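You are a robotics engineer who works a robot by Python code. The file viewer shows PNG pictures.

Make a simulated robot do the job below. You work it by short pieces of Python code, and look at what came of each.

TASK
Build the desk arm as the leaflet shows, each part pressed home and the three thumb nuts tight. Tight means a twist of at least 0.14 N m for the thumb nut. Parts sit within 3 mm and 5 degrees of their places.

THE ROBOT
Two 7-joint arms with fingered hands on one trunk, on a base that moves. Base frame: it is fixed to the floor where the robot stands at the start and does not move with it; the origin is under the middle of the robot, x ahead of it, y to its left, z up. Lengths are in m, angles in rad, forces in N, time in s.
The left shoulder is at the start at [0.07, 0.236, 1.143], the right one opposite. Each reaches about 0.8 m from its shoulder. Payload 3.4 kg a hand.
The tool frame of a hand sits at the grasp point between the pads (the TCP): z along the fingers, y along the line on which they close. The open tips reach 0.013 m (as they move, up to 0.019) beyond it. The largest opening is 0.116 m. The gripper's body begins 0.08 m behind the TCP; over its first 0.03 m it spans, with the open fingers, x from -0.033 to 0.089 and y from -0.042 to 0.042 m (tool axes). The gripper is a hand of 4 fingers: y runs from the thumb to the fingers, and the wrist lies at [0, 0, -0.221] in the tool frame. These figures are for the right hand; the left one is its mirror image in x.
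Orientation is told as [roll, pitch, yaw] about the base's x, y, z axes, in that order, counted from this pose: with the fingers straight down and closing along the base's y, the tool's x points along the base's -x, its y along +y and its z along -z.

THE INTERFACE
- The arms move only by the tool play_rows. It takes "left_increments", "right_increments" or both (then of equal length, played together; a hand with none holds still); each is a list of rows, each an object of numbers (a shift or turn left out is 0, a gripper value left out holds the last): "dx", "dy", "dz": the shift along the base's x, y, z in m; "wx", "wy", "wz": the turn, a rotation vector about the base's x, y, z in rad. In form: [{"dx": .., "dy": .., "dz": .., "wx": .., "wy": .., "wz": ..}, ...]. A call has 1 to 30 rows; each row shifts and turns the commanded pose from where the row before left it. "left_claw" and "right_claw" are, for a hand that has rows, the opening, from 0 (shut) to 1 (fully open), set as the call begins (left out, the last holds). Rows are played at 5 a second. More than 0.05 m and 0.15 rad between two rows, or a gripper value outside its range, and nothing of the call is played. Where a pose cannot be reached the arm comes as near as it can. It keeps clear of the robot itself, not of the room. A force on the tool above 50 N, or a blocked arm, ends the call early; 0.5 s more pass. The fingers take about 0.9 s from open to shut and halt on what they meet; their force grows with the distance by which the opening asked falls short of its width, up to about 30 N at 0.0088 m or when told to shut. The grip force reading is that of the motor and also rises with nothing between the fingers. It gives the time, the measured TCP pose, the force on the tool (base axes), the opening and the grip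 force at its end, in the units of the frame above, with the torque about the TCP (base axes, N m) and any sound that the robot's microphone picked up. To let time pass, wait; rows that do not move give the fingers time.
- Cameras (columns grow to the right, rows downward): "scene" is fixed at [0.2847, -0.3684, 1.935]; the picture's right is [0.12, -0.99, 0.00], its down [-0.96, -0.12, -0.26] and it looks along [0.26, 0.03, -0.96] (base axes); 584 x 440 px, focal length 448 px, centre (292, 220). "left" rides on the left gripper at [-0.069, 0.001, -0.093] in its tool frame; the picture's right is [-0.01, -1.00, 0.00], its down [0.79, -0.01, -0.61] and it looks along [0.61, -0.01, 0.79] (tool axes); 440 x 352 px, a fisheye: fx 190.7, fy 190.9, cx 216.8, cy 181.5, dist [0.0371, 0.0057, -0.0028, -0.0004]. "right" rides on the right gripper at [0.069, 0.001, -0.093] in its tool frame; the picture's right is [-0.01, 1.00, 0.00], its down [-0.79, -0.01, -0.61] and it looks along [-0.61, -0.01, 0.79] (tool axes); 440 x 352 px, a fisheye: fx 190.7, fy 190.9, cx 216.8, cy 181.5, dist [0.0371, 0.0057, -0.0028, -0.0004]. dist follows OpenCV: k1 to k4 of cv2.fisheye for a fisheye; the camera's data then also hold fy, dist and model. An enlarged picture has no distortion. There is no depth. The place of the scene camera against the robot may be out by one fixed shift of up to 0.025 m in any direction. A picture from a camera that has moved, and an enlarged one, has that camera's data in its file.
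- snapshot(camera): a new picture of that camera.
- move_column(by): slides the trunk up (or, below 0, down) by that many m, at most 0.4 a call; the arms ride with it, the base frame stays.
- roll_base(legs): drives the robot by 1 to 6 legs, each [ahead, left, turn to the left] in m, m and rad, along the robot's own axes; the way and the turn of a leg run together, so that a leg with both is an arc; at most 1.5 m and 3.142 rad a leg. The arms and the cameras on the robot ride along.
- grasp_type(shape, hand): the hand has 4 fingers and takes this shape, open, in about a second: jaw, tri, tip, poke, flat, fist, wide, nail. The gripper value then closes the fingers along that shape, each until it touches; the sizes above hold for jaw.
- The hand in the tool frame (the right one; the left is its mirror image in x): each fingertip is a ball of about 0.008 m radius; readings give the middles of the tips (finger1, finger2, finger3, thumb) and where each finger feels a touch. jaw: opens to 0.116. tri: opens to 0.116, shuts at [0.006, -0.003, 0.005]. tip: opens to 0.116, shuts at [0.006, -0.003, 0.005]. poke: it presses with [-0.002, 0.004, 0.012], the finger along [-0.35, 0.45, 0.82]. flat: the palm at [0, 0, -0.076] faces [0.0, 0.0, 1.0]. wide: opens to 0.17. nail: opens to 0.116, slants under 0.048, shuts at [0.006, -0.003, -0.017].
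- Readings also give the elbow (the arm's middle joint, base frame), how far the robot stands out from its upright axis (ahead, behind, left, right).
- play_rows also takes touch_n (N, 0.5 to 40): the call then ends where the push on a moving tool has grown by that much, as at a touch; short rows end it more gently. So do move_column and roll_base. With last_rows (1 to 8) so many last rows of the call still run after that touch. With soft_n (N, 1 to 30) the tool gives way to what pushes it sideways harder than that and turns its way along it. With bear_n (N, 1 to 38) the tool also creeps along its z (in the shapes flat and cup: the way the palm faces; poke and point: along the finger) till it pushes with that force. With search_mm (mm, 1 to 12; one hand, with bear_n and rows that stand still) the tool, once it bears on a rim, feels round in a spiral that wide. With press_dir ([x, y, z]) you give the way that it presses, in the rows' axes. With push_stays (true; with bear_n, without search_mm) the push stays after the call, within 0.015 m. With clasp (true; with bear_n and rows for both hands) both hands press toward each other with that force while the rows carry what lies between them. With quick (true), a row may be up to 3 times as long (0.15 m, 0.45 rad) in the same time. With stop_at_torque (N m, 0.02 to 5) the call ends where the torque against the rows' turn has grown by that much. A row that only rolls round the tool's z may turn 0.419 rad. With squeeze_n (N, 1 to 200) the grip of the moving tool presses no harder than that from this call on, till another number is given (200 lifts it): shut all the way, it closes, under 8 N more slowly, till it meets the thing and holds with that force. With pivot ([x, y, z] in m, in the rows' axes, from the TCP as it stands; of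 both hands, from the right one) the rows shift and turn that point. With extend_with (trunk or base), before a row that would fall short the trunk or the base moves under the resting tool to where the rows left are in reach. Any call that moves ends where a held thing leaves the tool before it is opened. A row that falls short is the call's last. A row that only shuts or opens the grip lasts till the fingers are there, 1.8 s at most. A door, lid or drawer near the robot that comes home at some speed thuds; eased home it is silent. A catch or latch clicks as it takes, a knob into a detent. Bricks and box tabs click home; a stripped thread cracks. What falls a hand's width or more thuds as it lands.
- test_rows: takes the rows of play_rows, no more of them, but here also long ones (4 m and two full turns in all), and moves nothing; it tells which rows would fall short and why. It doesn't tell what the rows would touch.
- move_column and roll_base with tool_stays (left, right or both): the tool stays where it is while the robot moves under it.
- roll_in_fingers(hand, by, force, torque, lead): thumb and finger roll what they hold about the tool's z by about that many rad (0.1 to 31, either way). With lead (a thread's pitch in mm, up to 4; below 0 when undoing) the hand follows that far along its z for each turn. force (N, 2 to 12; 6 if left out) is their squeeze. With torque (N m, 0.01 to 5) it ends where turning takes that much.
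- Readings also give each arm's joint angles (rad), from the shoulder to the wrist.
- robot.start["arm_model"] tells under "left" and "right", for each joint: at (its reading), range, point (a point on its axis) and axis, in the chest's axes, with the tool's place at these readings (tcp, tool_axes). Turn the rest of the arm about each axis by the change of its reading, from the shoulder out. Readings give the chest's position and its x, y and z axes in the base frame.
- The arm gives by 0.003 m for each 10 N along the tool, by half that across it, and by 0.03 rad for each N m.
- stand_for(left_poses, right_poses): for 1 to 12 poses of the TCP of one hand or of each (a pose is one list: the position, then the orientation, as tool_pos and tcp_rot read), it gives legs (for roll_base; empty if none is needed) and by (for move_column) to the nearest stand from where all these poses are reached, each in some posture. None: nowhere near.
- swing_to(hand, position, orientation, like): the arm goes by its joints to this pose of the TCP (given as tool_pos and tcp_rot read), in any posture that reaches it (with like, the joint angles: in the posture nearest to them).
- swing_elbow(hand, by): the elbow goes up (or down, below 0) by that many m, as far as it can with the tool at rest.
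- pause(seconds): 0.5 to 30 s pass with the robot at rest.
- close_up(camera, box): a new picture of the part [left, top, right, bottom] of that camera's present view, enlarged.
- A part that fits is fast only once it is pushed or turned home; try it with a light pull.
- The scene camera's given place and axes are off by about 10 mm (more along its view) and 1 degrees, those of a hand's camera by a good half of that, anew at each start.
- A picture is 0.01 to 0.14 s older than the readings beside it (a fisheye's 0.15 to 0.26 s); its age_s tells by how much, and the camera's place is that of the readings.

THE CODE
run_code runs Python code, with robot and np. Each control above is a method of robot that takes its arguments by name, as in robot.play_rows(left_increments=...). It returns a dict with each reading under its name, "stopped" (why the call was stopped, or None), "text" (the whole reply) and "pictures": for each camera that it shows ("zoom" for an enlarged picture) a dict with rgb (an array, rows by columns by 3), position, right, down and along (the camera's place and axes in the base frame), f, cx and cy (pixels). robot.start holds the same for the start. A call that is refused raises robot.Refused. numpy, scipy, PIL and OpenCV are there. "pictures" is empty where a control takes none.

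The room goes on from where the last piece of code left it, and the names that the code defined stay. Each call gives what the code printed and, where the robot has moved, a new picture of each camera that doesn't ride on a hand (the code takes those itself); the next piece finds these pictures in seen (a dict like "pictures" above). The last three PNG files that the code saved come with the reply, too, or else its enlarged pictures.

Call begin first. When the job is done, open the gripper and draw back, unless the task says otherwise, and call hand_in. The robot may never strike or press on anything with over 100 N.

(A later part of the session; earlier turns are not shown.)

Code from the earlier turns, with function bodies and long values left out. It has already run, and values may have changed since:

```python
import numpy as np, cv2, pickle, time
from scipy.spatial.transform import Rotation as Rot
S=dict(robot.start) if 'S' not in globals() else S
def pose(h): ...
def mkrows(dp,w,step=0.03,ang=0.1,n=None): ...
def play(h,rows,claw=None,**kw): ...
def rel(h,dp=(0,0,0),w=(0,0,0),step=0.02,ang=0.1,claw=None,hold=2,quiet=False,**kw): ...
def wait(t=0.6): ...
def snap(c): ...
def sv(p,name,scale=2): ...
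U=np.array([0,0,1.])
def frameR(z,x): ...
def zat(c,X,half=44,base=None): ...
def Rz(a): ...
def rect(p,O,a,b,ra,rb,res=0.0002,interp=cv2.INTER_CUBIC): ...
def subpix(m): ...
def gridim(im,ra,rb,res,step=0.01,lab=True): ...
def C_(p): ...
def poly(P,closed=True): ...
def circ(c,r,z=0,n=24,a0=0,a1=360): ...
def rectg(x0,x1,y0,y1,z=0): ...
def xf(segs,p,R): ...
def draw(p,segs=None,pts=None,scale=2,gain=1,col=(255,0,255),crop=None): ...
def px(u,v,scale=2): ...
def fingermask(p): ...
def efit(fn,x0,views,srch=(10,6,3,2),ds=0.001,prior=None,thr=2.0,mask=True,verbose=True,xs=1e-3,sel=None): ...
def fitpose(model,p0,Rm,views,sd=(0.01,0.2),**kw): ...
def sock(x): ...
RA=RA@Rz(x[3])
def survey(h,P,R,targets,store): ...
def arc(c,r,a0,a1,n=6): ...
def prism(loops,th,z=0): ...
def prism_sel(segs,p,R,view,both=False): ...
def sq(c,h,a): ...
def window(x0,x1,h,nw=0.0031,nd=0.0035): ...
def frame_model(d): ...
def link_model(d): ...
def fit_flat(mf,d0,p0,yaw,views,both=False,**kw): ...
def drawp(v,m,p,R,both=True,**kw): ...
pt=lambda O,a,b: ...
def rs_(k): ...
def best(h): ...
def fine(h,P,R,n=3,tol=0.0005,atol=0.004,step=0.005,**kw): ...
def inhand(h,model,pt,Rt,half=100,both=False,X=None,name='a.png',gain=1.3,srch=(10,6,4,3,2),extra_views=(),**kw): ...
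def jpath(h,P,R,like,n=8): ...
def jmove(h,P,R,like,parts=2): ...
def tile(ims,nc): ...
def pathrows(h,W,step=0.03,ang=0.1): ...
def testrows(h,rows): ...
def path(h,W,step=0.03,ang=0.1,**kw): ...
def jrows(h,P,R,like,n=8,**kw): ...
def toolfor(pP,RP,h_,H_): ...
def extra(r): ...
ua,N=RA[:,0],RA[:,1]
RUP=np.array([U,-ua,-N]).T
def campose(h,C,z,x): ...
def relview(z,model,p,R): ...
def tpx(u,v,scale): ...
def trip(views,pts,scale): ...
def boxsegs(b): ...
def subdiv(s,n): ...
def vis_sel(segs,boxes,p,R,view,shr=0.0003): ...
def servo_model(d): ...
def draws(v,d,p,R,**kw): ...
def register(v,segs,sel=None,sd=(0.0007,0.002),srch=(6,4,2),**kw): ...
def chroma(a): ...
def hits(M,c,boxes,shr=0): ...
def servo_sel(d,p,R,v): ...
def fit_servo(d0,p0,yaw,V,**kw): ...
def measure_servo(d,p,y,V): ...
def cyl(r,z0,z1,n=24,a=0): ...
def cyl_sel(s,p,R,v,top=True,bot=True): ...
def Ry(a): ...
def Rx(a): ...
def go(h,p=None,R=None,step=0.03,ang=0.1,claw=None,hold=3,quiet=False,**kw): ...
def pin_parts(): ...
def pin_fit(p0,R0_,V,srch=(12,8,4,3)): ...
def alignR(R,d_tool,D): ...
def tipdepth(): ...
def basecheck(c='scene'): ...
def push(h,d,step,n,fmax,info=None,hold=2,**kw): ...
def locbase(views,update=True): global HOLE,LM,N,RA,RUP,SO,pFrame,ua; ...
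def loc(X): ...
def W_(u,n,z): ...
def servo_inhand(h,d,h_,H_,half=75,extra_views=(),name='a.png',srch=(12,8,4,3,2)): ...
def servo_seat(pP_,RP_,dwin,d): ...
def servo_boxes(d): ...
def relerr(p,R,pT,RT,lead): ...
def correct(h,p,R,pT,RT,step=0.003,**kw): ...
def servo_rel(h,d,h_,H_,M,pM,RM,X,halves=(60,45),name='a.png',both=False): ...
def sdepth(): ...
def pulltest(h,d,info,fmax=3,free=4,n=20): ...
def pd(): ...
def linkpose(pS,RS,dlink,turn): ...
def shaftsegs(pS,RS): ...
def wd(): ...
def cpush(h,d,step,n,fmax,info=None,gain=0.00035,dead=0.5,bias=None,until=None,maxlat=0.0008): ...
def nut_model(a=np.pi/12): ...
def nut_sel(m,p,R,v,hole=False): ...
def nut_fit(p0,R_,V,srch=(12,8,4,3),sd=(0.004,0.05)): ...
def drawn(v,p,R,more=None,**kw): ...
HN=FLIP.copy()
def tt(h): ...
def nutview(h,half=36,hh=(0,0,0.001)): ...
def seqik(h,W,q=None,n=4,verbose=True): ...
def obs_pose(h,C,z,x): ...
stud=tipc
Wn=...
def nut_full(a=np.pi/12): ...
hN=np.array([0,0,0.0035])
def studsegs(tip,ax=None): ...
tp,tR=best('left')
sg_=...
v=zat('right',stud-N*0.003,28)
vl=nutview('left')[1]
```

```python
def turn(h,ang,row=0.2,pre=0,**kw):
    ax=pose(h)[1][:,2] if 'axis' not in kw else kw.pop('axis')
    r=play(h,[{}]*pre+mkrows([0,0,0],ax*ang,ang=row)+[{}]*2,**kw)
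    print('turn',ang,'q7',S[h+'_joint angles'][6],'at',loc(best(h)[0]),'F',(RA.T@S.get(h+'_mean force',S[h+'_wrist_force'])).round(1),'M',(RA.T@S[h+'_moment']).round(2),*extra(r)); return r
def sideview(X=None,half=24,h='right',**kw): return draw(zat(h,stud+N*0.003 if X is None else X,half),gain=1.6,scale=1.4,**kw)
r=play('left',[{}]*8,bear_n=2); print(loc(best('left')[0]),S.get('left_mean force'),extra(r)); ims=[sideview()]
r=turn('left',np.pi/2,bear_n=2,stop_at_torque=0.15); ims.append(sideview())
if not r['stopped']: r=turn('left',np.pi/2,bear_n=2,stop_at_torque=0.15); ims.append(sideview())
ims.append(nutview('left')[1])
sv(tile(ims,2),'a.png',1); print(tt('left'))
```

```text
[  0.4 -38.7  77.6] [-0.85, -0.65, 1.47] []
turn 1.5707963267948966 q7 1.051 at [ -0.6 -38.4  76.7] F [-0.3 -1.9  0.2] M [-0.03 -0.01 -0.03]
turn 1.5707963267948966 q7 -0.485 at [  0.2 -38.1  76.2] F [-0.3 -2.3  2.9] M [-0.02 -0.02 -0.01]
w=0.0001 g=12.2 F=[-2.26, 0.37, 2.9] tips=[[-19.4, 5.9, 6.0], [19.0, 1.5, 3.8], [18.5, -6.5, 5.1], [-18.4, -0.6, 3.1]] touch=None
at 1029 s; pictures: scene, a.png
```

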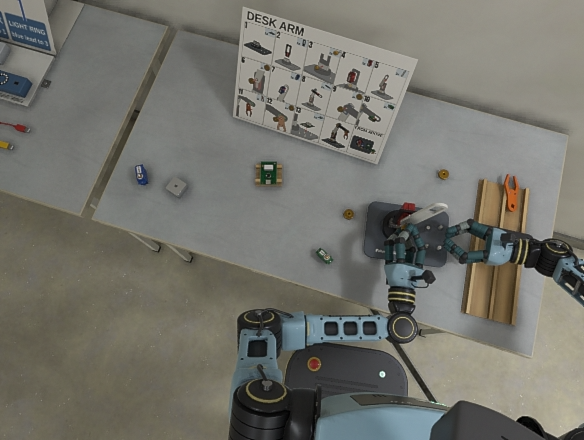

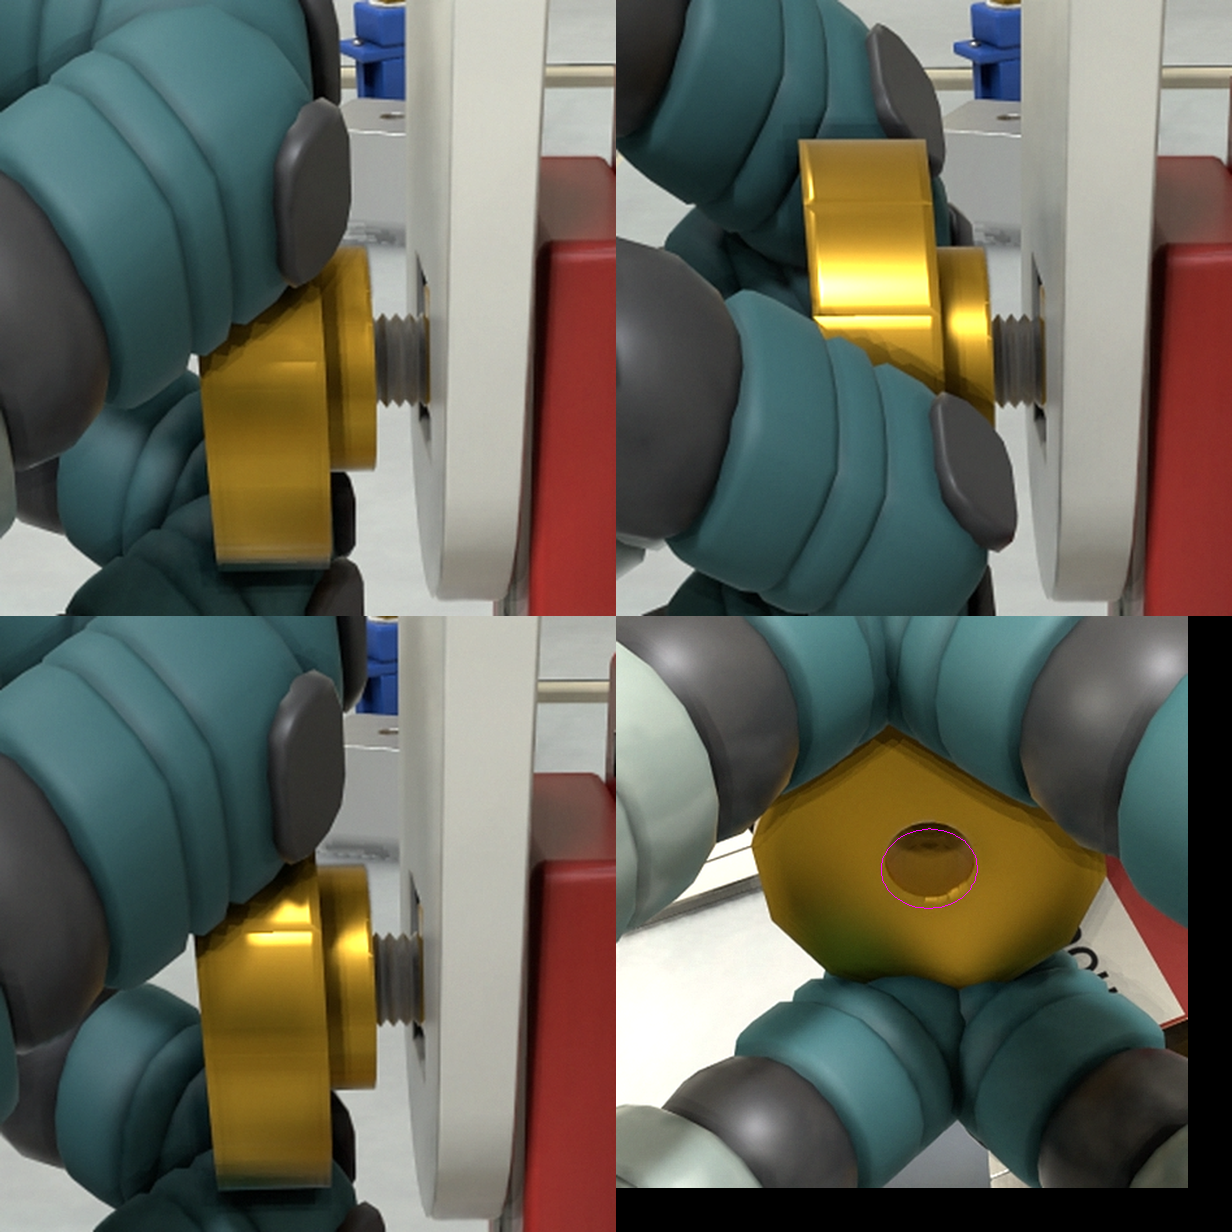

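```python
def relax(h,d,gain=0.0003,dead=0.7,**kw):
    Fm=np.array(S.get(h+'_mean force',S[h+'_wrist_force'])); lat=Fm-d*np.dot(Fm,d); l=np.linalg.norm(lat)
    if l>dead+0.3: return play(h,mkrows(lat/l*min(0.0012,(l-dead/2)*gain),[0,0,0],n=1)+[{}]*2,**kw)
relax('left',N)
r=turn('left',1.1,bear_n=1.5,stop_at_torque=0.15,axis=N); ims=[sideview()]; relax('left',N)
if not r['stopped']: r=turn('left',1.1,bear_n=1.5,stop_at_torque=0.15,axis=N); ims.append(sideview())
ims.append(nutview('left')[1]); ims.append(draw(snap('right'),gain=1.5,scale=1.4))
sv(tile(ims,2),'a.png',1); print(tt('left'))
```

```text
turn 1.1 q7 -1.545 at [ -0.8 -37.1  77.9] F [ 0.2 -1.1 -1. ] M [-0.04 -0.02 -0.01]
turn 1.1 q7 -2.58 at [ -0.4 -37.4  77.7] F [ 0.4 -1.1 -0.2] M [-0.06 -0.03 -0.02]
w=0.0001 g=11.6 F=[-1.16, -0.38, -0.21] tips=[[-19.4, 5.9, 6.0], [19.0, 1.5, 3.8], [18.5, -6.5, 5.1], [-18.4, -0.6, 3.1]] touch=None
at 1033 s; pictures: scene, a.png
```

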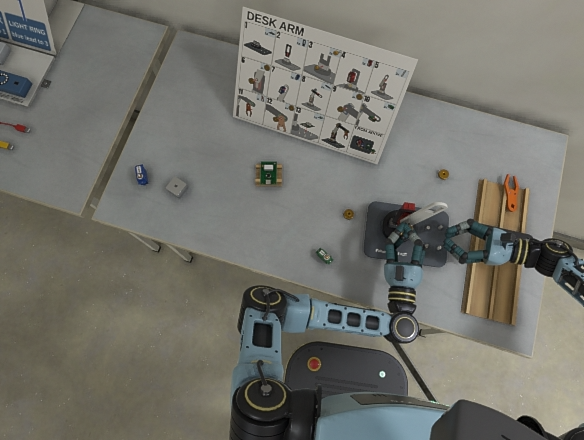

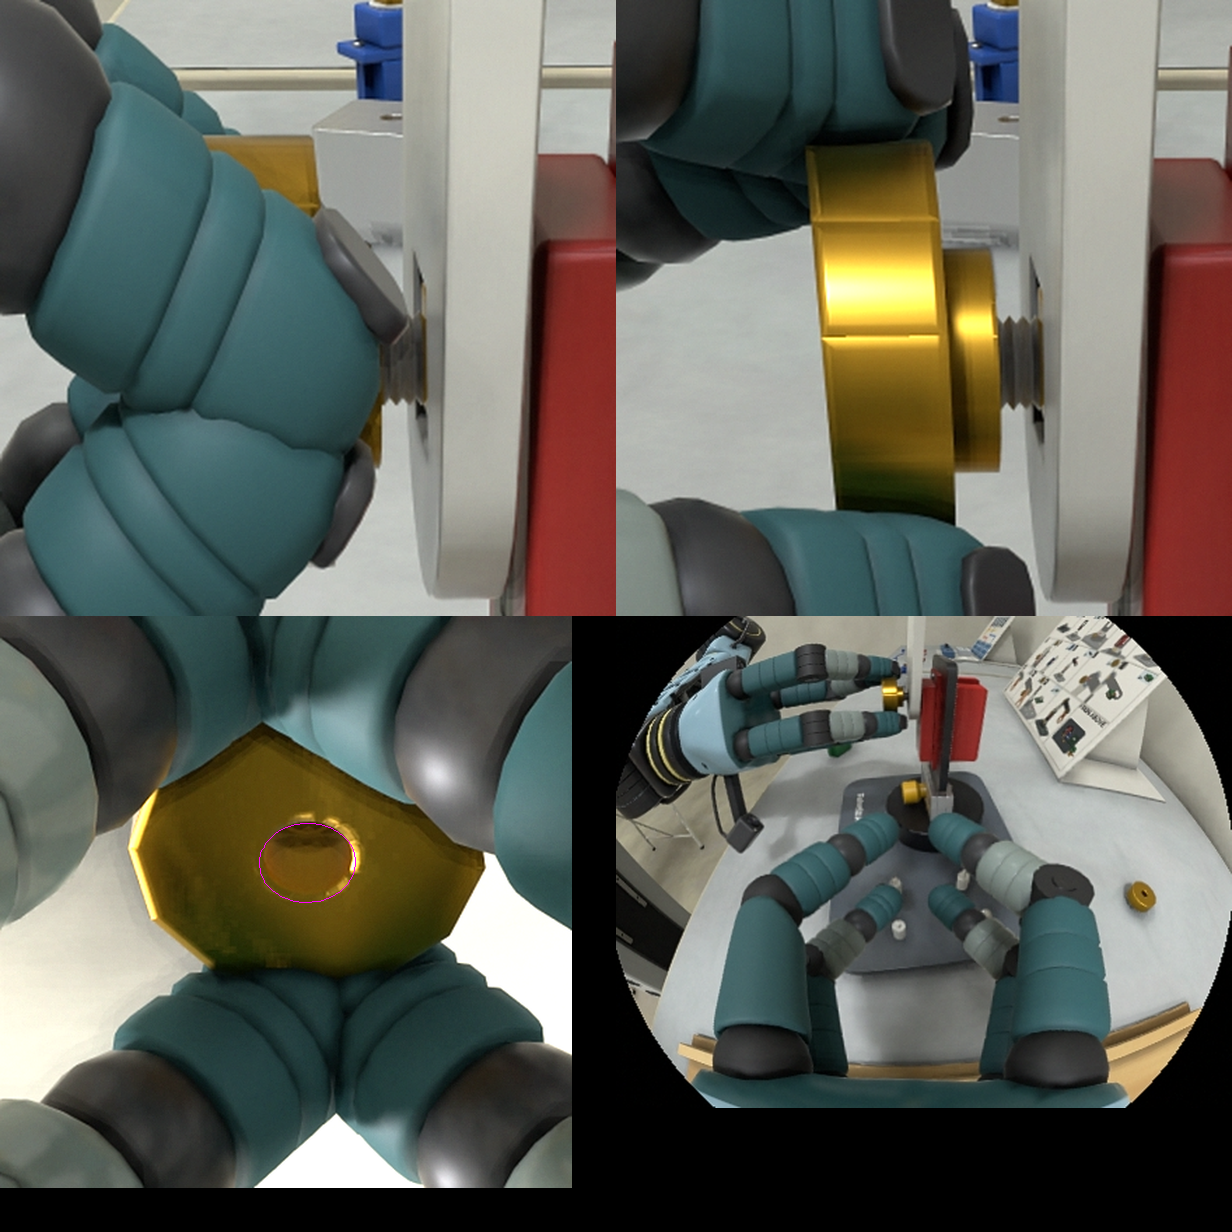

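```python
r=play('left',[{}]*3,0.2); r=rel('left',-N*0.006,step=0.003,quiet=True)
r=turn('left',-5.236,row=0.35,axis=N)
tp,tR=best('left'); v=zat('right',stud+N*0.003,28)
sv(tile([draw(v,xf(nut_full(),tp+tR@[0,0,0.002],tR@HN),gain=1.6,scale=1.6),nutview('left',45)[1]],2),'a.png',1); print(tt('left'))
print(np.degrees(RA.T@Rot.from_matrix(tR@(frameR(N,-U)@Rz(np.radians(-150))).T).as_rotvec()))
```

```text
turn -5.236 q7 2.456 at [ -0.3 -43.7  76.8] F [-0.4  0.1 -0.2] M [-0.    0.04  0.02]
w=0.0243 g=0.0 F=[0.1, 0.41, -0.22] tips=[[-19.2, 20.5, 4.4], [18.7, 19.9, 3.7], [19.0, -20.6, 3.9], [-18.9, -19.5, 4.4]] touch=None
[ 0.1962  5.8206 -0.1433]
at 1039 s; pictures: scene, a.png
```

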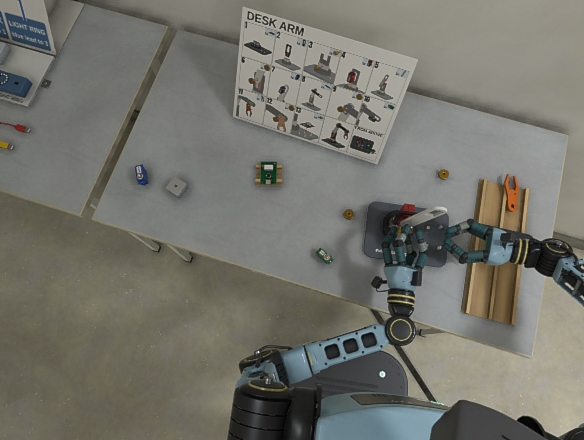

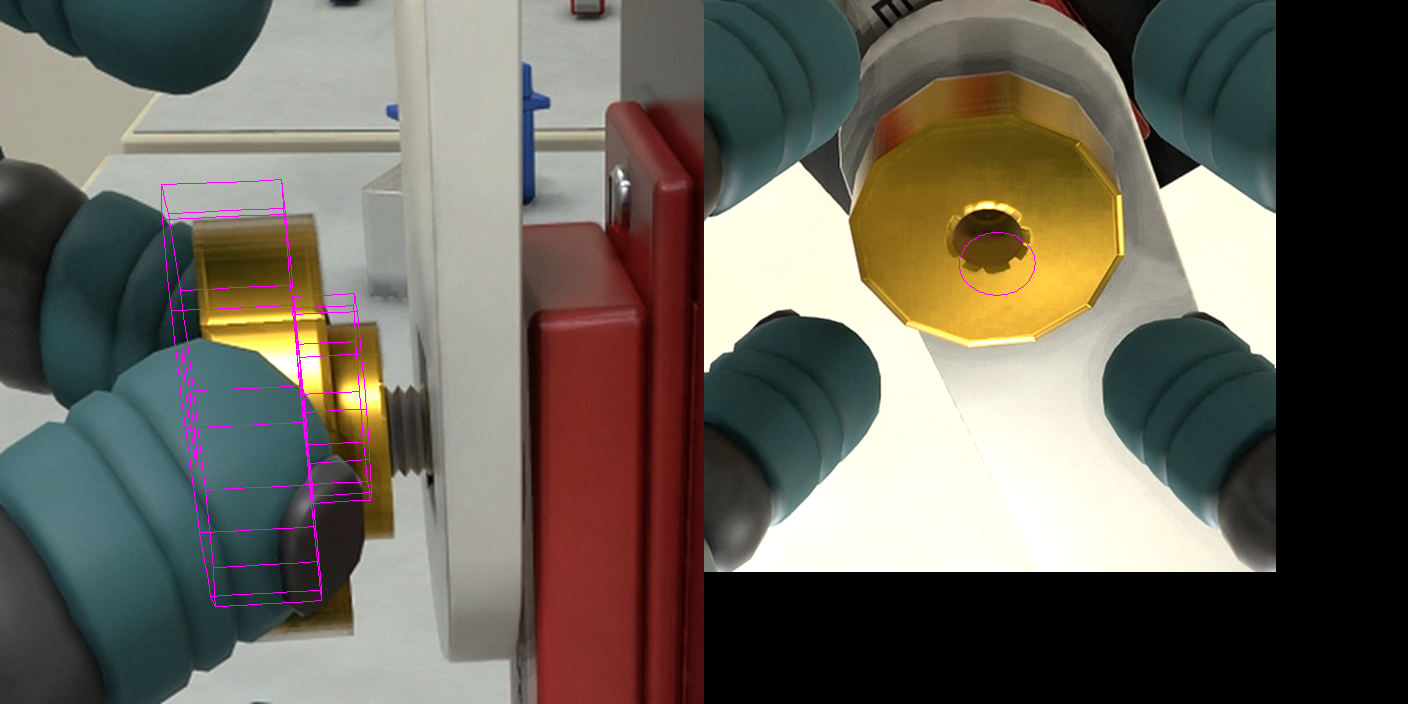

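```python
def stroke(h,ang=5.2,parts=3,tq=0.12,sq=12,lead=0.001):
    r=play(h,[{}]*5,0.0,squeeze_n=sq); relax(h,N)
    done=0
    for i in range(parts):
        a=ang/parts; r=play(h,mkrows(N*lead*a/2/np.pi,N*a,ang=0.25)+[{}]*3,stop_at_torque=tq); done+=a
        print('  q7',S[h+'_joint angles'][6],'at',loc(best(h)[0]),'F',(RA.T@S.get(h+'_mean force',S[h+'_wrist_force'])).round(1),'M',(RA.T@S[h+'_moment']).round(2),*extra(r))
        if r['stopped']: break
        relax(h,N)
    return r
def rewind(h,q7=2.55):
    play(h,[{}]*3,0.2); a=(S[h+'_joint angles'][6]-q7)*(1 if h=='left' else -1)
    return play(h,mkrows([0,0,0],N*a,ang=0.4)+[{}]*2)
rel('left',N*0.0018,step=0.003,quiet=True)
ims=[]
r=stroke('left'); ims.append(sideview())
if not r['stopped']:
    rewind('left'); r=stroke('left'); ims.append(sideview())
ims.append(nutview('left')[1]); sv(tile(ims,2),'a.png',1); print(tt('left'))
```

```text
q7 0.745 at [  0.7 -40.6  77.7] F [0.6 0.3 0.2] M [-0.04  0.03  0.  ]
  q7 -0.927 at [ -0.3 -41.   77.1] F [0.6 0.6 0.2] M [-0.02 -0.03  0.02]
  q7 -2.548 at [ -0.1 -41.   77.7] F [0.5 0.4 0.1] M [ 0.02 -0.02  0.01]
  q7 0.644 at [ -0.3 -40.6  77.5] F [ 0.9  0.9 -0.1] M [ 0.01 -0.02  0.  ]
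  q7 -1.025 at [ -1.  -41.   77.1] F [ 0.3  1.  -0.6] M [-0.04 -0.01  0.04]
  q7 -2.656 at [  0.4 -40.9  77.4] F [ 0.1 -0.2  0.3] M [-0.07  0.02 -0.03]
w=0.0002 g=7.9 F=[-0.19, -0.12, 0.26] tips=[[-19.0, 8.3, 5.4], [19.0, 1.9, 3.0], [18.8, -4.8, 5.9], [-18.5, 1.2, 1.9]] touch=None
at 1063 s; pictures: scene, a.png
```

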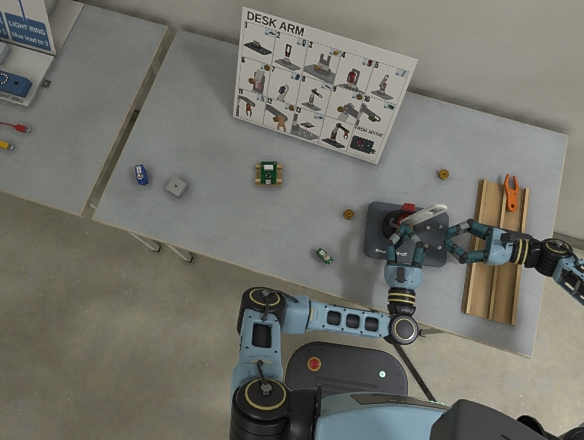

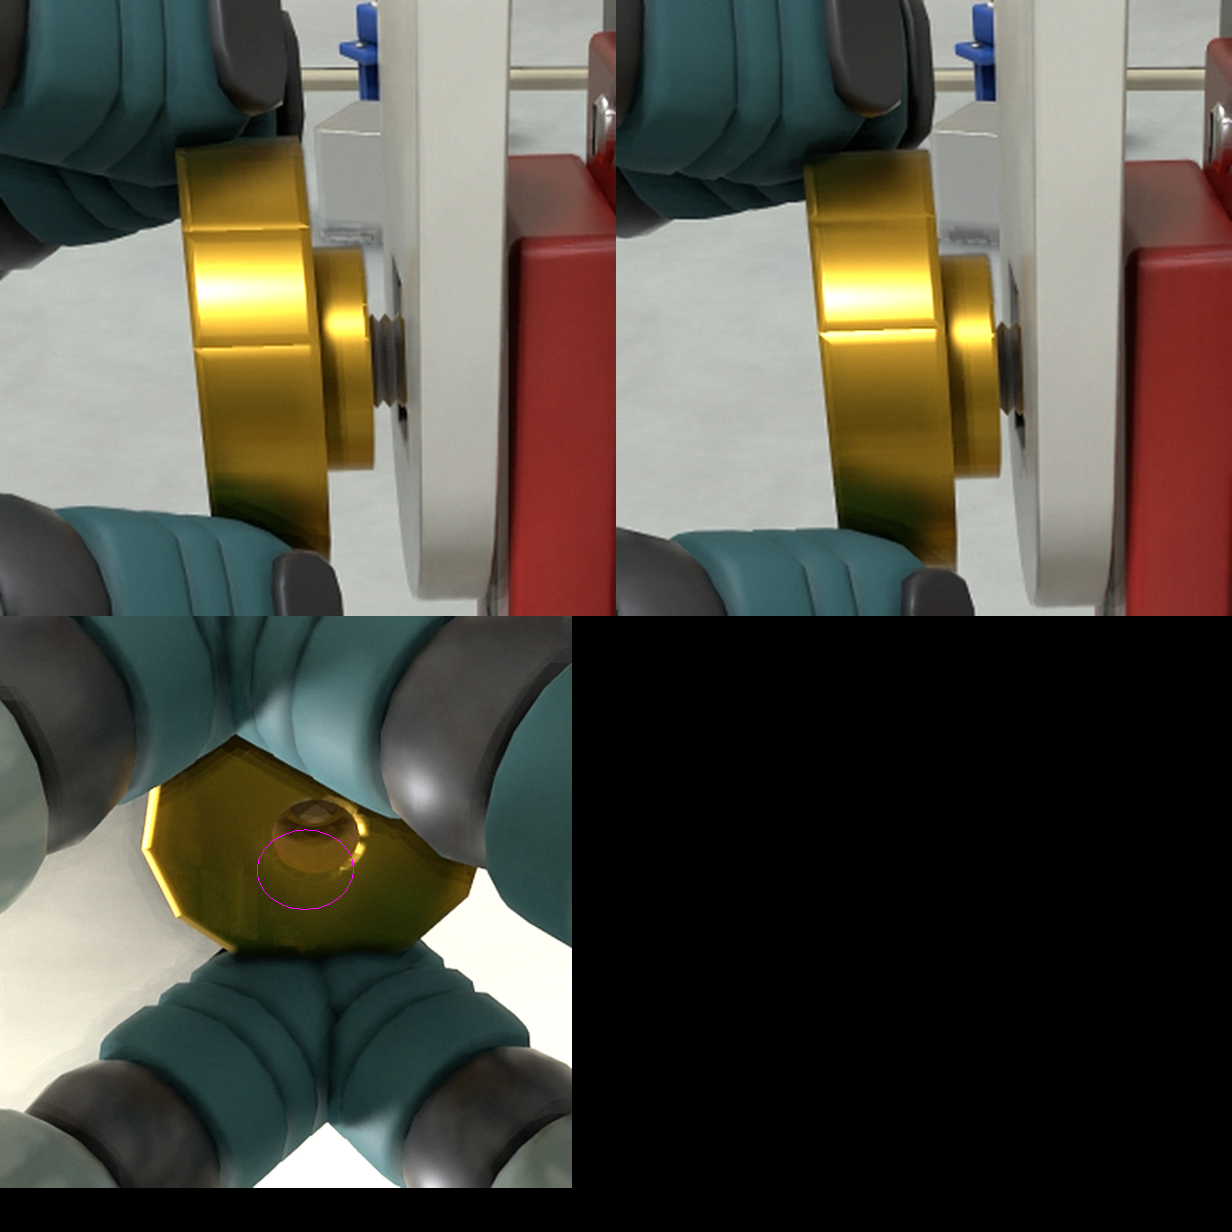

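```python
rewind('left',2.3); r=play('left',[{}]*3,0.33)
AX=W_(0.0,-40.2,77.0)
tp,tR=best('left'); Rn=frameR(N,tR[:,0])
go('left',AX-Rn@[-0.019,0,0]-N*0.002,Rn,step=0.005)
tp,tR=best('left'); v=zat('right',stud+N*0.003,28)
sv(tile([draw(v,xf(nut_full(),tp+tR@[-0.019,0,0.004],tR@HN),gain=1.6,scale=1.6),draw(zat('left',tp+tR@[-0.019,0,0.004],45),xf(nut_model(),tp+tR@[-0.019,0,0.004],tR@HN),gain=1.6,scale=1.6)],2),'a.png',1); print(tt('left'))
```

```text
left at [0.5528, -0.6099, 0.9283] err [ 0.2 -0.6  1.7] [-0.1 -0.4 -0.3] F [0.0, 0.0, -0.29] w 0.0391
w=0.0391 g=0.1 F=[0.0, 0.0, -0.29] tips=[[-19.6, 26.8, 4.9], [17.9, 27.3, 5.0], [19.2, -26.6, 5.2], [-19.6, -26.8, 4.5]] touch=None
at 1070 s; pictures: scene, a.png
```

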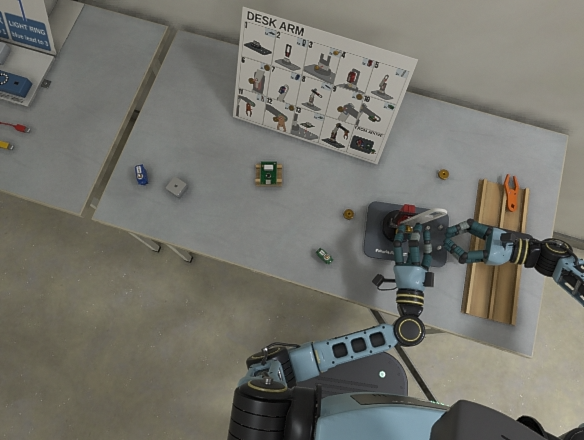

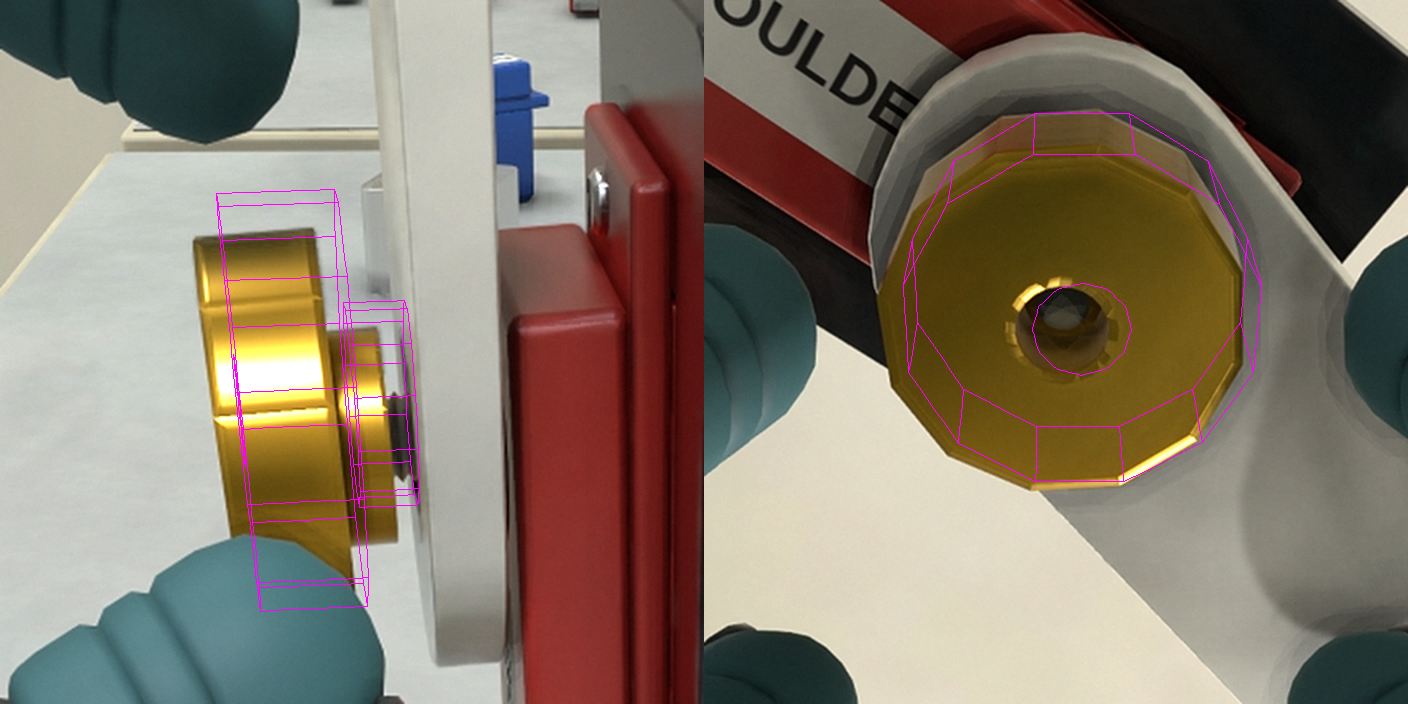

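```python
rel('left',tR@[0,0.0015,0.0003],step=0.003,quiet=True)
r=play('left',[{}]*3,0.22,squeeze_n=15); r=play('left',[{}]*4,0.0,squeeze_n=15); print(tt('left'))
def pturn(h,ang,row=0.13,tq=0.12,lead=0.001,hold=3,off=None,**kw):
    tp,tR=best(h); off=np.array([-0.019 if h=='left' else 0.019,0,0]) if off is None else np.array(off)
    r=play(h,mkrows(N*lead*ang/2/np.pi,N*ang,ang=row)+[{}]*hold,pivot=[float(a) for a in tR@off],**({'stop_at_torque':tq} if tq else {}),**kw)
    tp,tR=best(h); Fm=np.array(S.get(h+'_mean force',S[h+'_wrist_force'])); Ma=np.array(S[h+'_moment'])-np.cross(tR@off,Fm)
    print('  q7',S[h+'_joint angles'][6],'axis at',loc(tp+tR@off),'F',(RA.T@Fm).round(1),'M about nut',(RA.T@Ma).round(3),'w',S[h+'_gripper_width'],*extra(r)); return r
ims=[]
for i in range(4):
    relax('left',N); r=pturn('left',1.2,tq=0.13)
    if r['stopped']: break
ims=[sideview(),draw(zat('left',best('left')[0]+best('left')[1]@[-0.019,0,0.004],45),gain=1.6,scale=1.4)]
sv(tile(ims,2),'a.png',1); print(tt('left'))
```

```text
w=0.0207 g=7.0 F=[0.18, -0.69, 0.4] tips=[[-19.4, 18.9, 3.8], [18.9, 6.9, 1.1], [18.9, -5.3, 0.0], [-18.3, -19.2, 4.1]] touch=[[-0.02, 0.0124, 0.0043], None, None, [-0.0196, -0.013, 0.0042]]
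  q7 0.963 axis at [  1.2 -42.7  74.9] F [ 0.2  0.4 -0.3] M about nut [ 0.005 -0.037  0.016] w 0.0201
  q7 -0.171 axis at [  0.8 -41.7  75.3] F [-0.1 -0.5  0.4] M about nut [ 0.022 -0.026  0.022] w 0.0203
  q7 -1.368 axis at [ -0.6 -42.2  75.1] F [-0.3  0.3  0.7] M about nut [ 0.061 -0.004  0.015] w 0.0203
  q7 -2.566 axis at [ -0.3 -42.4  75.5] F [-0.1  0.1  1.6] M about nut [0.038 0.005 0.009] w 0.0194
w=0.0194 g=6.9 F=[0.14, 0.06, 1.61] tips=[[-19.1, 17.2, 4.1], [19.5, 5.4, 0.8], [18.9, -5.5, 0.2], [-18.5, -18.7, 3.9]] touch=[[-0.0174, 0.0123, 0.0035], None, None, [-0.0191, -0.0122, 0.0036]]
at 1086 s; pictures: scene, a.png
```

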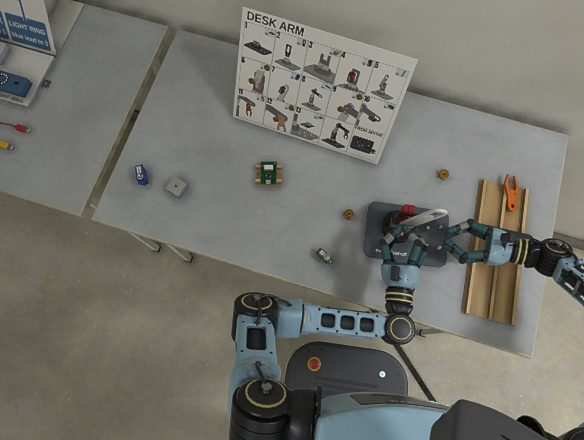

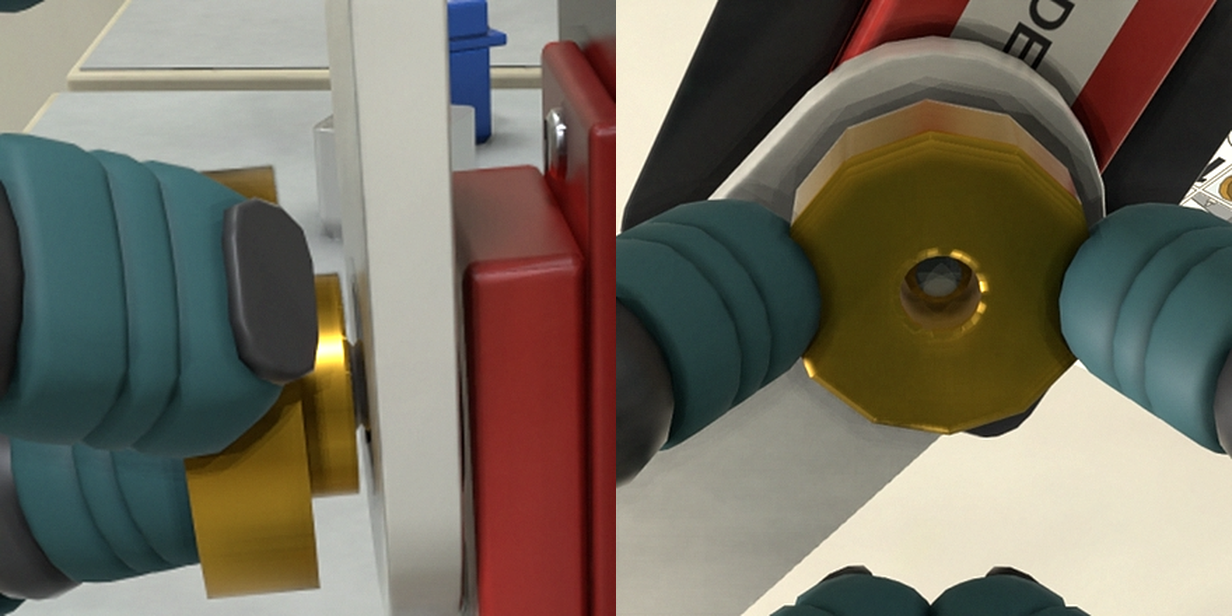

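```python
def prewind(h,q7=2.4,c=0.33):
    play(h,[{}]*3,c); tp,tR=best(h); off=np.array([-0.019 if h=='left' else 0.019,0,0]); a=(S[h+'_joint angles'][6]-q7)*(1 if h=='left' else -1)
    return play(h,mkrows([0,0,0],N*a,ang=0.148)+[{}]*3,pivot=[float(a) for a in tR@off])
def pview(h,half=45,z=0.003):
    tp,tR=best(h); o=np.array([-0.019 if h=='left' else 0.019,0,z]); v=zat(h,tp+tR@o,half); q=C_(v)
    return draw(v,xf(np.concatenate([cyl(.0132,0,0,12,np.pi/12)[:12],circ((0,0),.0036,0,12)]),q['tp']+q['tR']@o,q['tR']@HN),gain=1.6,scale=1.4)
prewind('left'); ims=[pview('left')]
r=play('left',[{}]*3,0.22,squeeze_n=30); r=play('left',[{}]*4,0.0,squeeze_n=30); print(tt('left'))
for i in range(6):
    relax('left',N); r=pturn('left',0.8,row=0.1,tq=0.12)
    if r['stopped']: break
ims+=[sideview(),pview('left')]
sv(tile(ims,3),'a.png',1); print(tt('left'))
```

```text
w=0.0 g=29.9 F=[-0.36, 2.84, 1.61] tips=[[-18.7, 2.6, 3.7], [19.0, 1.2, 3.3], [19.1, -9.0, 4.8], [-18.6, -6.8, 5.5]] touch=None
  q7 1.62 axis at [ -6.6 -42.   55.5] F [-2.4  0.5 -2.4] M about nut [ 0.001 -0.026  0.05 ] w 0.0 stopped in row 8 (left hand): the torque grew by the amount asked; the commanded pose is now the measured one
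w=0.0 g=30.4 F=None tips=[[-18.7, 2.6, 3.7], [19.1, -1.5, 1.9], [19.1, -8.8, 5.1], [-18.7, -5.1, 3.8]] touch=None
at 1102 s; pictures: scene, a.png
```

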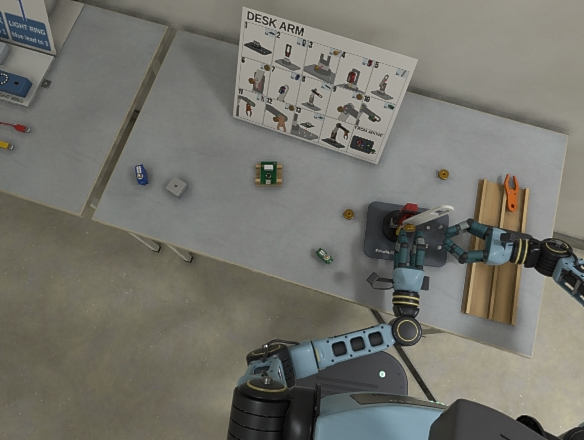

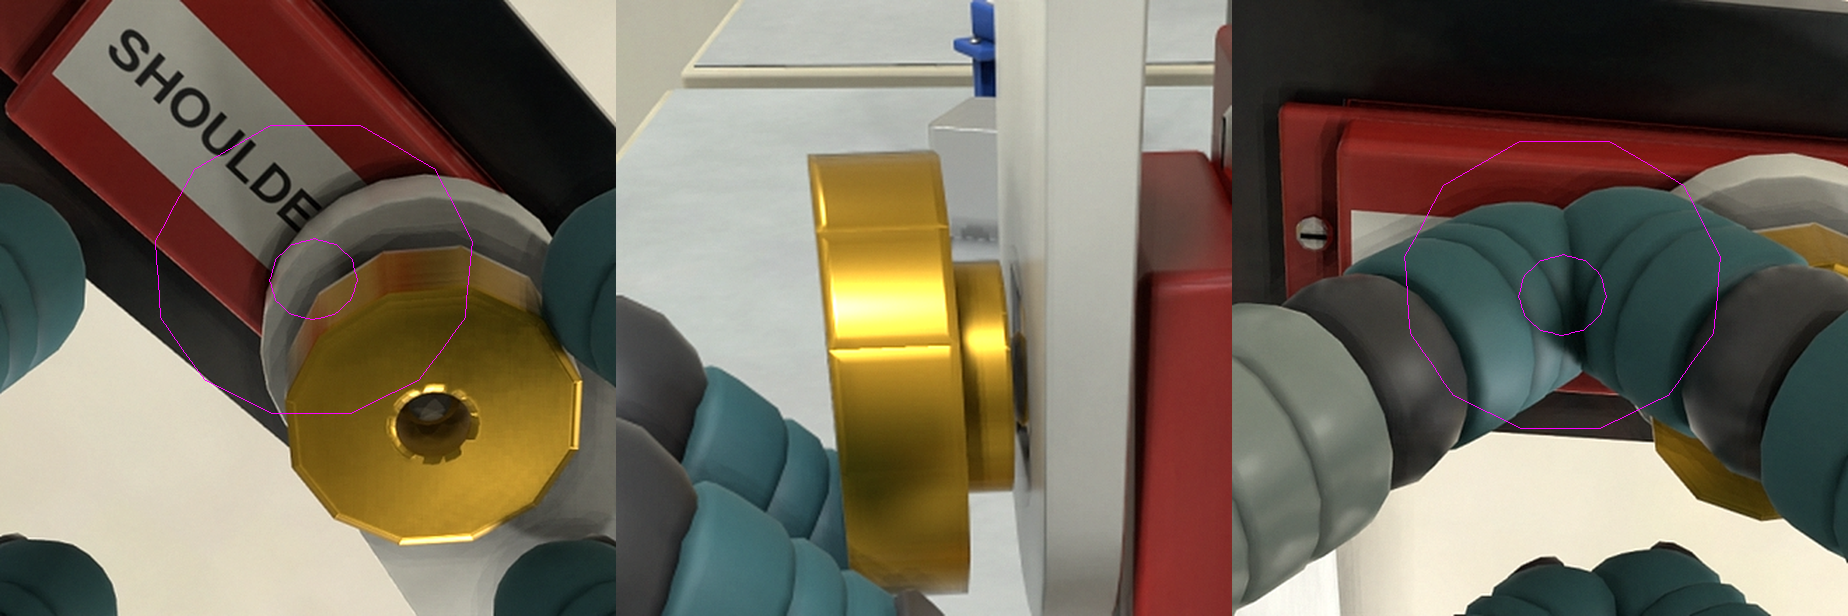

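```python
r=rel('left',-N*0.004,step=0.004,quiet=True,claw=0.33); r=rel('left',-N*0.016,step=0.006,quiet=True); print(tt('left'))
def prewind(h,q7=2.4,c=0.33):
    play(h,[{}]*3,c); off=np.array([-0.019 if h=='left' else 0.019,0,0]); a=(S[h+'_joint angles'][6]-q7)*(1 if h=='left' else -1)
    k=int(np.ceil(abs(a)/3.5))
    for i in range(k):
        tp,tR=best(h); r=play(h,mkrows([0,0,0],N*a/k,ang=0.148)+[{}]*3,pivot=[float(b) for b in tR@off])
    return r
basecheck('scene')
AX=W_(0.3,-41.3,75.8); Rn=frameR(N,-U)@Rz(np.radians(-120))
go('left',AX-Rn@[-0.019,0,0]-N*0.016,Rn,step=0.008)
ims=[pview('left',z=0.018),sideview()]; sv(tile(ims,2),'a.png',1); print(S['left_joint angles'])
```

```text
w=0.0382 g=0.0 F=[-0.32, -0.01, 0.4] tips=[[-19.0, 26.6, 3.6], [18.4, 26.6, 4.5], [18.6, -27.3, 5.2], [-17.3, -27.4, 5.4]] touch=None
base shift [array([-0.3, -0.5]), array([-0.3, -0.4]), None]
left at [0.5375, -0.6086, 0.9287] err [ 0.4 -2.5 -1.1] [-0.2  0.1 -0.4] F [0.3, -0.24, 0.29] w 0.0382
[0.112, 0.126, -1.164, 1.738, 1.759, 1.18, 1.99]
at 1106 s; pictures: scene, a.png
```

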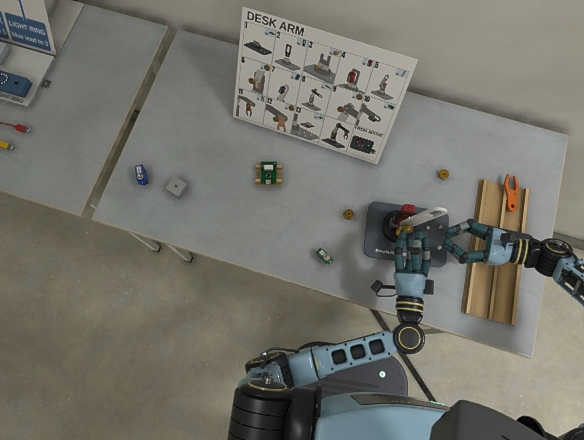

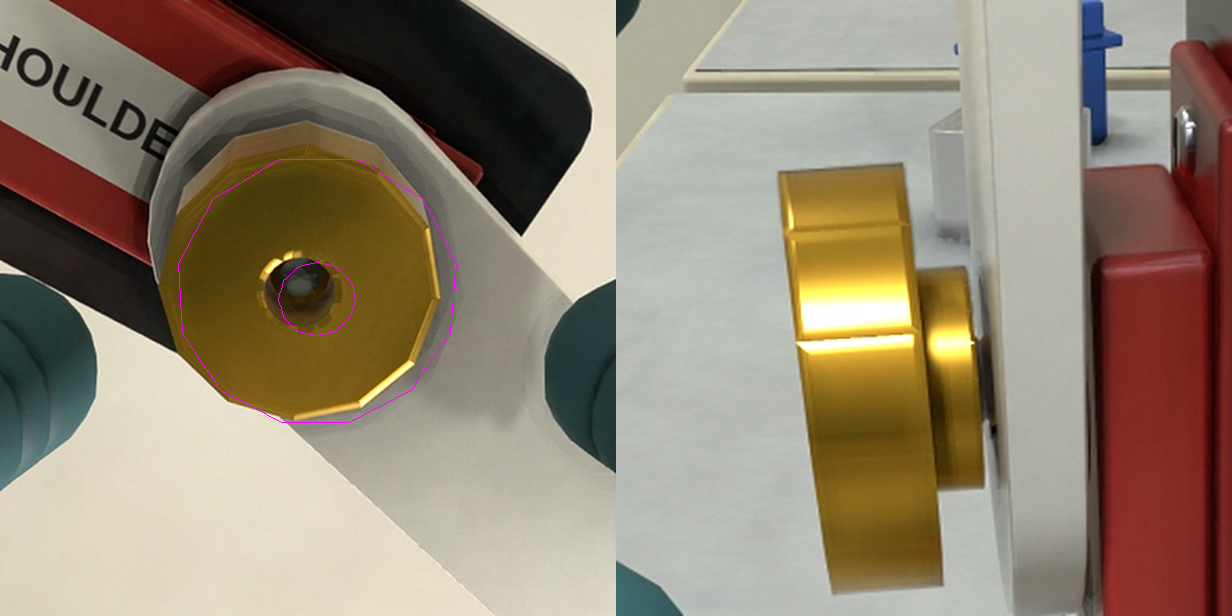

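```python
def goldmask(im):
    a=cv2.GaussianBlur(np.asarray(im).astype(np.float32),(0,0),0.8)
    return np.clip(((a[...,0]-a[...,2])/(a[...,0]+8)-0.45)/0.25,0,1)*(a[...,1]>0.5*a[...,0])
def nutface(h,z=0.003,x0=None,half=48,name=None):
    """centre (tool x,y) and flat angle of a nut whose face lies at tool z"""
    x0=(-0.019 if h=='left' else 0.019) if x0 is None else x0
    tp,tR=best(h); v=zat(h,tp+tR@[x0,0,z],half); q=C_(v); tp,tR=q['tp'],q['tR']; res=0.0001; e=0.02
    O=tp+tR@[x0,0,z]; im=rect(q,O,tR[:,0],tR[:,1],(-e,e),(-e,e),res); g=goldmask(im)
    fm=fingermask({'rgb':im}); cam=(q['position']-O)@tR; ca=np.arctan2(cam[1],cam[0]); out=[]
    A,B=np.meshgrid(np.arange(-0.0148,0.01481,res),np.arange(0.0148,-0.01481,-res)); th=np.arctan2(B,A); rr=np.hypot(A,B)
    w=np.where(np.cos(th-ca)<0.25,1,0.0)
    g=g.astype(np.float32); g[fm]=0.5
    for a in np.arange(-15,15,1.5):
        d=rr*np.cos((th-np.radians(a)+np.pi/12)%(np.pi/6)-np.pi/12)-0.01275
        T=(-d/0.0005*np.exp(-0.5*(d/0.0005)**2)*w).astype(np.float32)
        x,y,s=subpix(cv2.matchTemplate(g-0.5,T,cv2.TM_CCORR)); out.append((s,a,x0-e+(x+148)*res,e-(y+148)*res))
    s,a,x,y=max(out); print('nut at tool x,y',round(x*1000,2),round(y*1000,2),'flat angle',a)
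    I=draw(v,xf(np.concatenate([cyl(.0132,0,0,12,np.pi/12+np.radians(a))[:12],circ((0,0),.0036,0,12)]),tp+tR@[x,y,z],tR),gain=1.6,scale=1.4)
    return np.array([x,y,z]),np.radians(a),I
def centre_on(h,c,a,x0=None,dz=0):
    x0=(-0.019 if h=='left' else 0.019) if x0 is None else x0
    tp,tR=best(h); X=tp+tR@[c[0],c[1],0]; Rn=frameR(N,(tR@Rz(a))[:,0])
    return go(h,X-Rn@[x0,0,0]+N*dz,Rn,step=0.004,ang=0.08,quiet=True)
c,a,I=nutface('left',0.018); ims=[I]
centre_on('left',c,a,dz=0.0155)
c,a,I=nutface('left',0.003); ims+=[I,sideview()]
sv(tile(ims,3),'a.png',1); print(S['left_joint angles'],loc(best('left')[0]))
```

```text
nut at tool x,y -19.99 1.75 flat angle -12.0
nut at tool x,y -18.3 -0.57 flat angle 0.0
[0.138, 0.124, -1.133, 1.719, 1.791, 1.141, 2.199] [ 14.1 -40.9  86.8]
at 1108 s; pictures: scene, a.png
```

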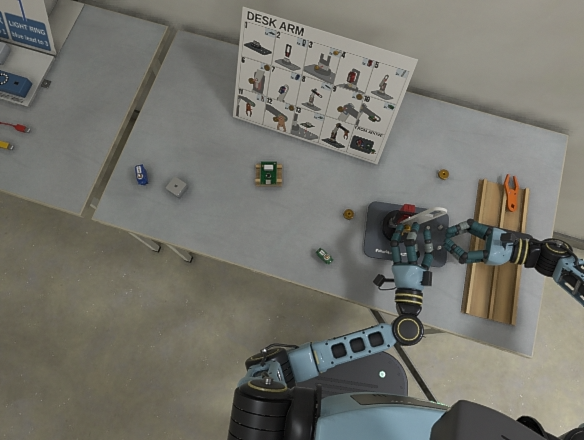

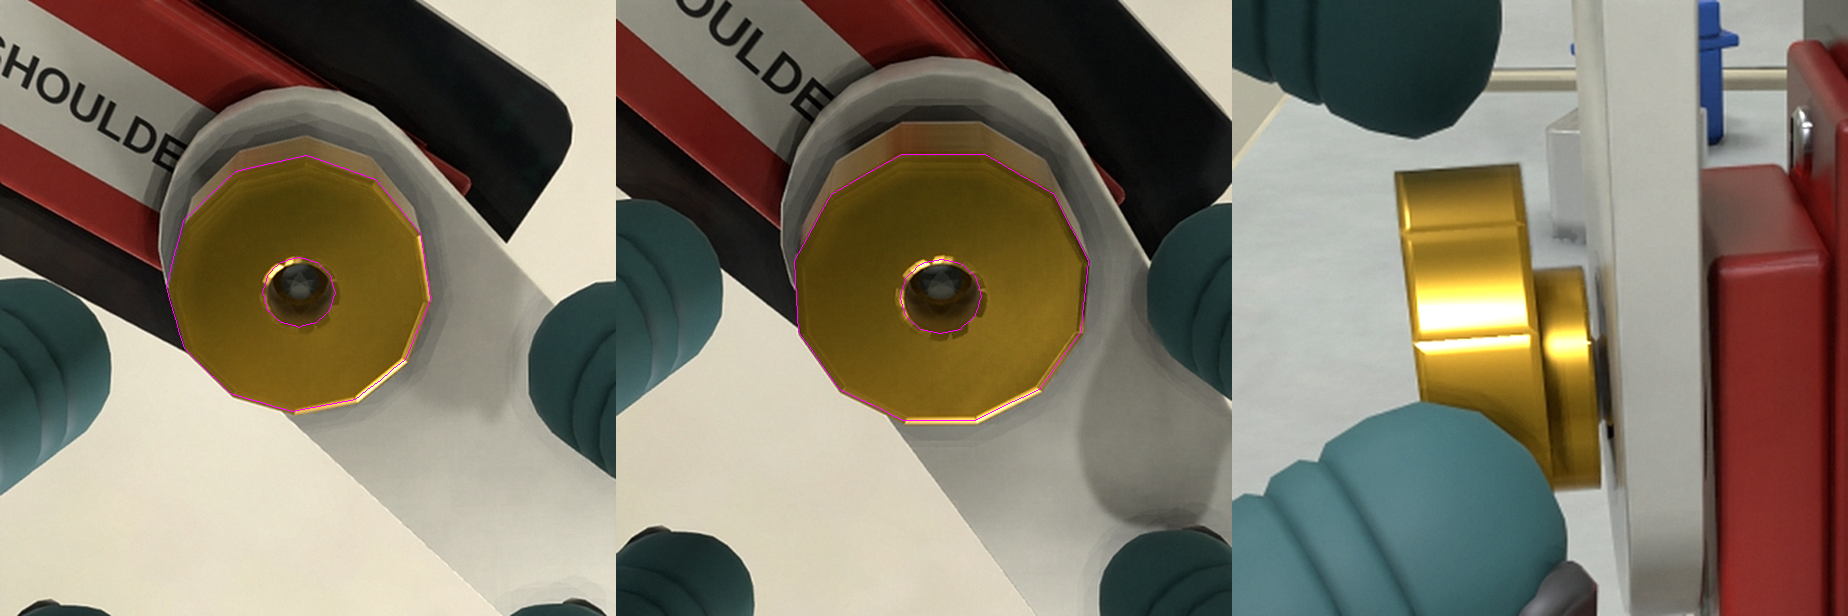

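```python
r=play('left',[{}]*3,0.22,squeeze_n=30); r=play('left',[{}]*4,0.0,squeeze_n=30); print(tt('left'))
assert S['left_gripper_width']>0.012
for i in range(6):
    relax('left',N); r=pturn('left',0.75,row=0.1,tq=0.12)
    if r['stopped'] or S['left_gripper_width']<0.012 or S['left_joint angles'][6]<-2.1: break
ims=[sideview(),pview('left')]
sv(tile(ims,3),'a.png',1); print(tt('left'))
```

```text
w=0.0194 g=29.9 F=[-0.65, 2.49, 0.18] tips=[[-18.2, 9.5, 1.4], [19.2, 6.1, -1.2], [18.1, -4.4, -0.9], [-19.1, -11.0, 1.2]] touch=[[-0.0143, 0.011, 0.01], None, None, [-0.0151, -0.0109, 0.0098]]
  q7 1.499 axis at [ -2.9 -43.3  76.8] F [-6.5 -1.6  7.2] M about nut [ 0.208 -0.087  0.05 ] w 0.0193
  q7 0.815 axis at [ -2.9 -44.6  81.3] F [-4.1 -4.7 15.1] M about nut [ 0.321 -0.141 -0.083] w 0.0195
  q7 0.101 axis at [ -1.8 -44.9  83.2] F [-1.6 -7.5 19.6] M about nut [ 0.166 -0.053 -0.118] w 0.019
  q7 -0.642 axis at [  1.2 -44.8  82.3] F [ 7.2 -5.6 15.3] M about nut [ 0.195  0.009 -0.044] w 0.0187
  q7 -1.395 axis at [  3.3 -43.6  78.3] F [11.1 -2.3  0.5] M about nut [ 0.036 -0.056 -0.138] w 0.0186
  q7 -2.152 axis at [  1.5 -41.2  73.8] F [ 5.4 -0.6 -5.1] M about nut [-0.195  0.005  0.028] w 0.0186
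w=0.0186 g=29.7 F=[-0.8, -5.37, -5.14] tips=[[-19.2, 8.6, 0.5], [19.2, 6.1, -1.2], [18.1, -4.4, -0.9], [-20.2, -10.7, 0.9]] touch=[[-0.0129, 0.01, 0.0095], None, None, [-0.0179, -0.0119, 0.0097]]
at 1129 s; pictures: scene, a.png
```

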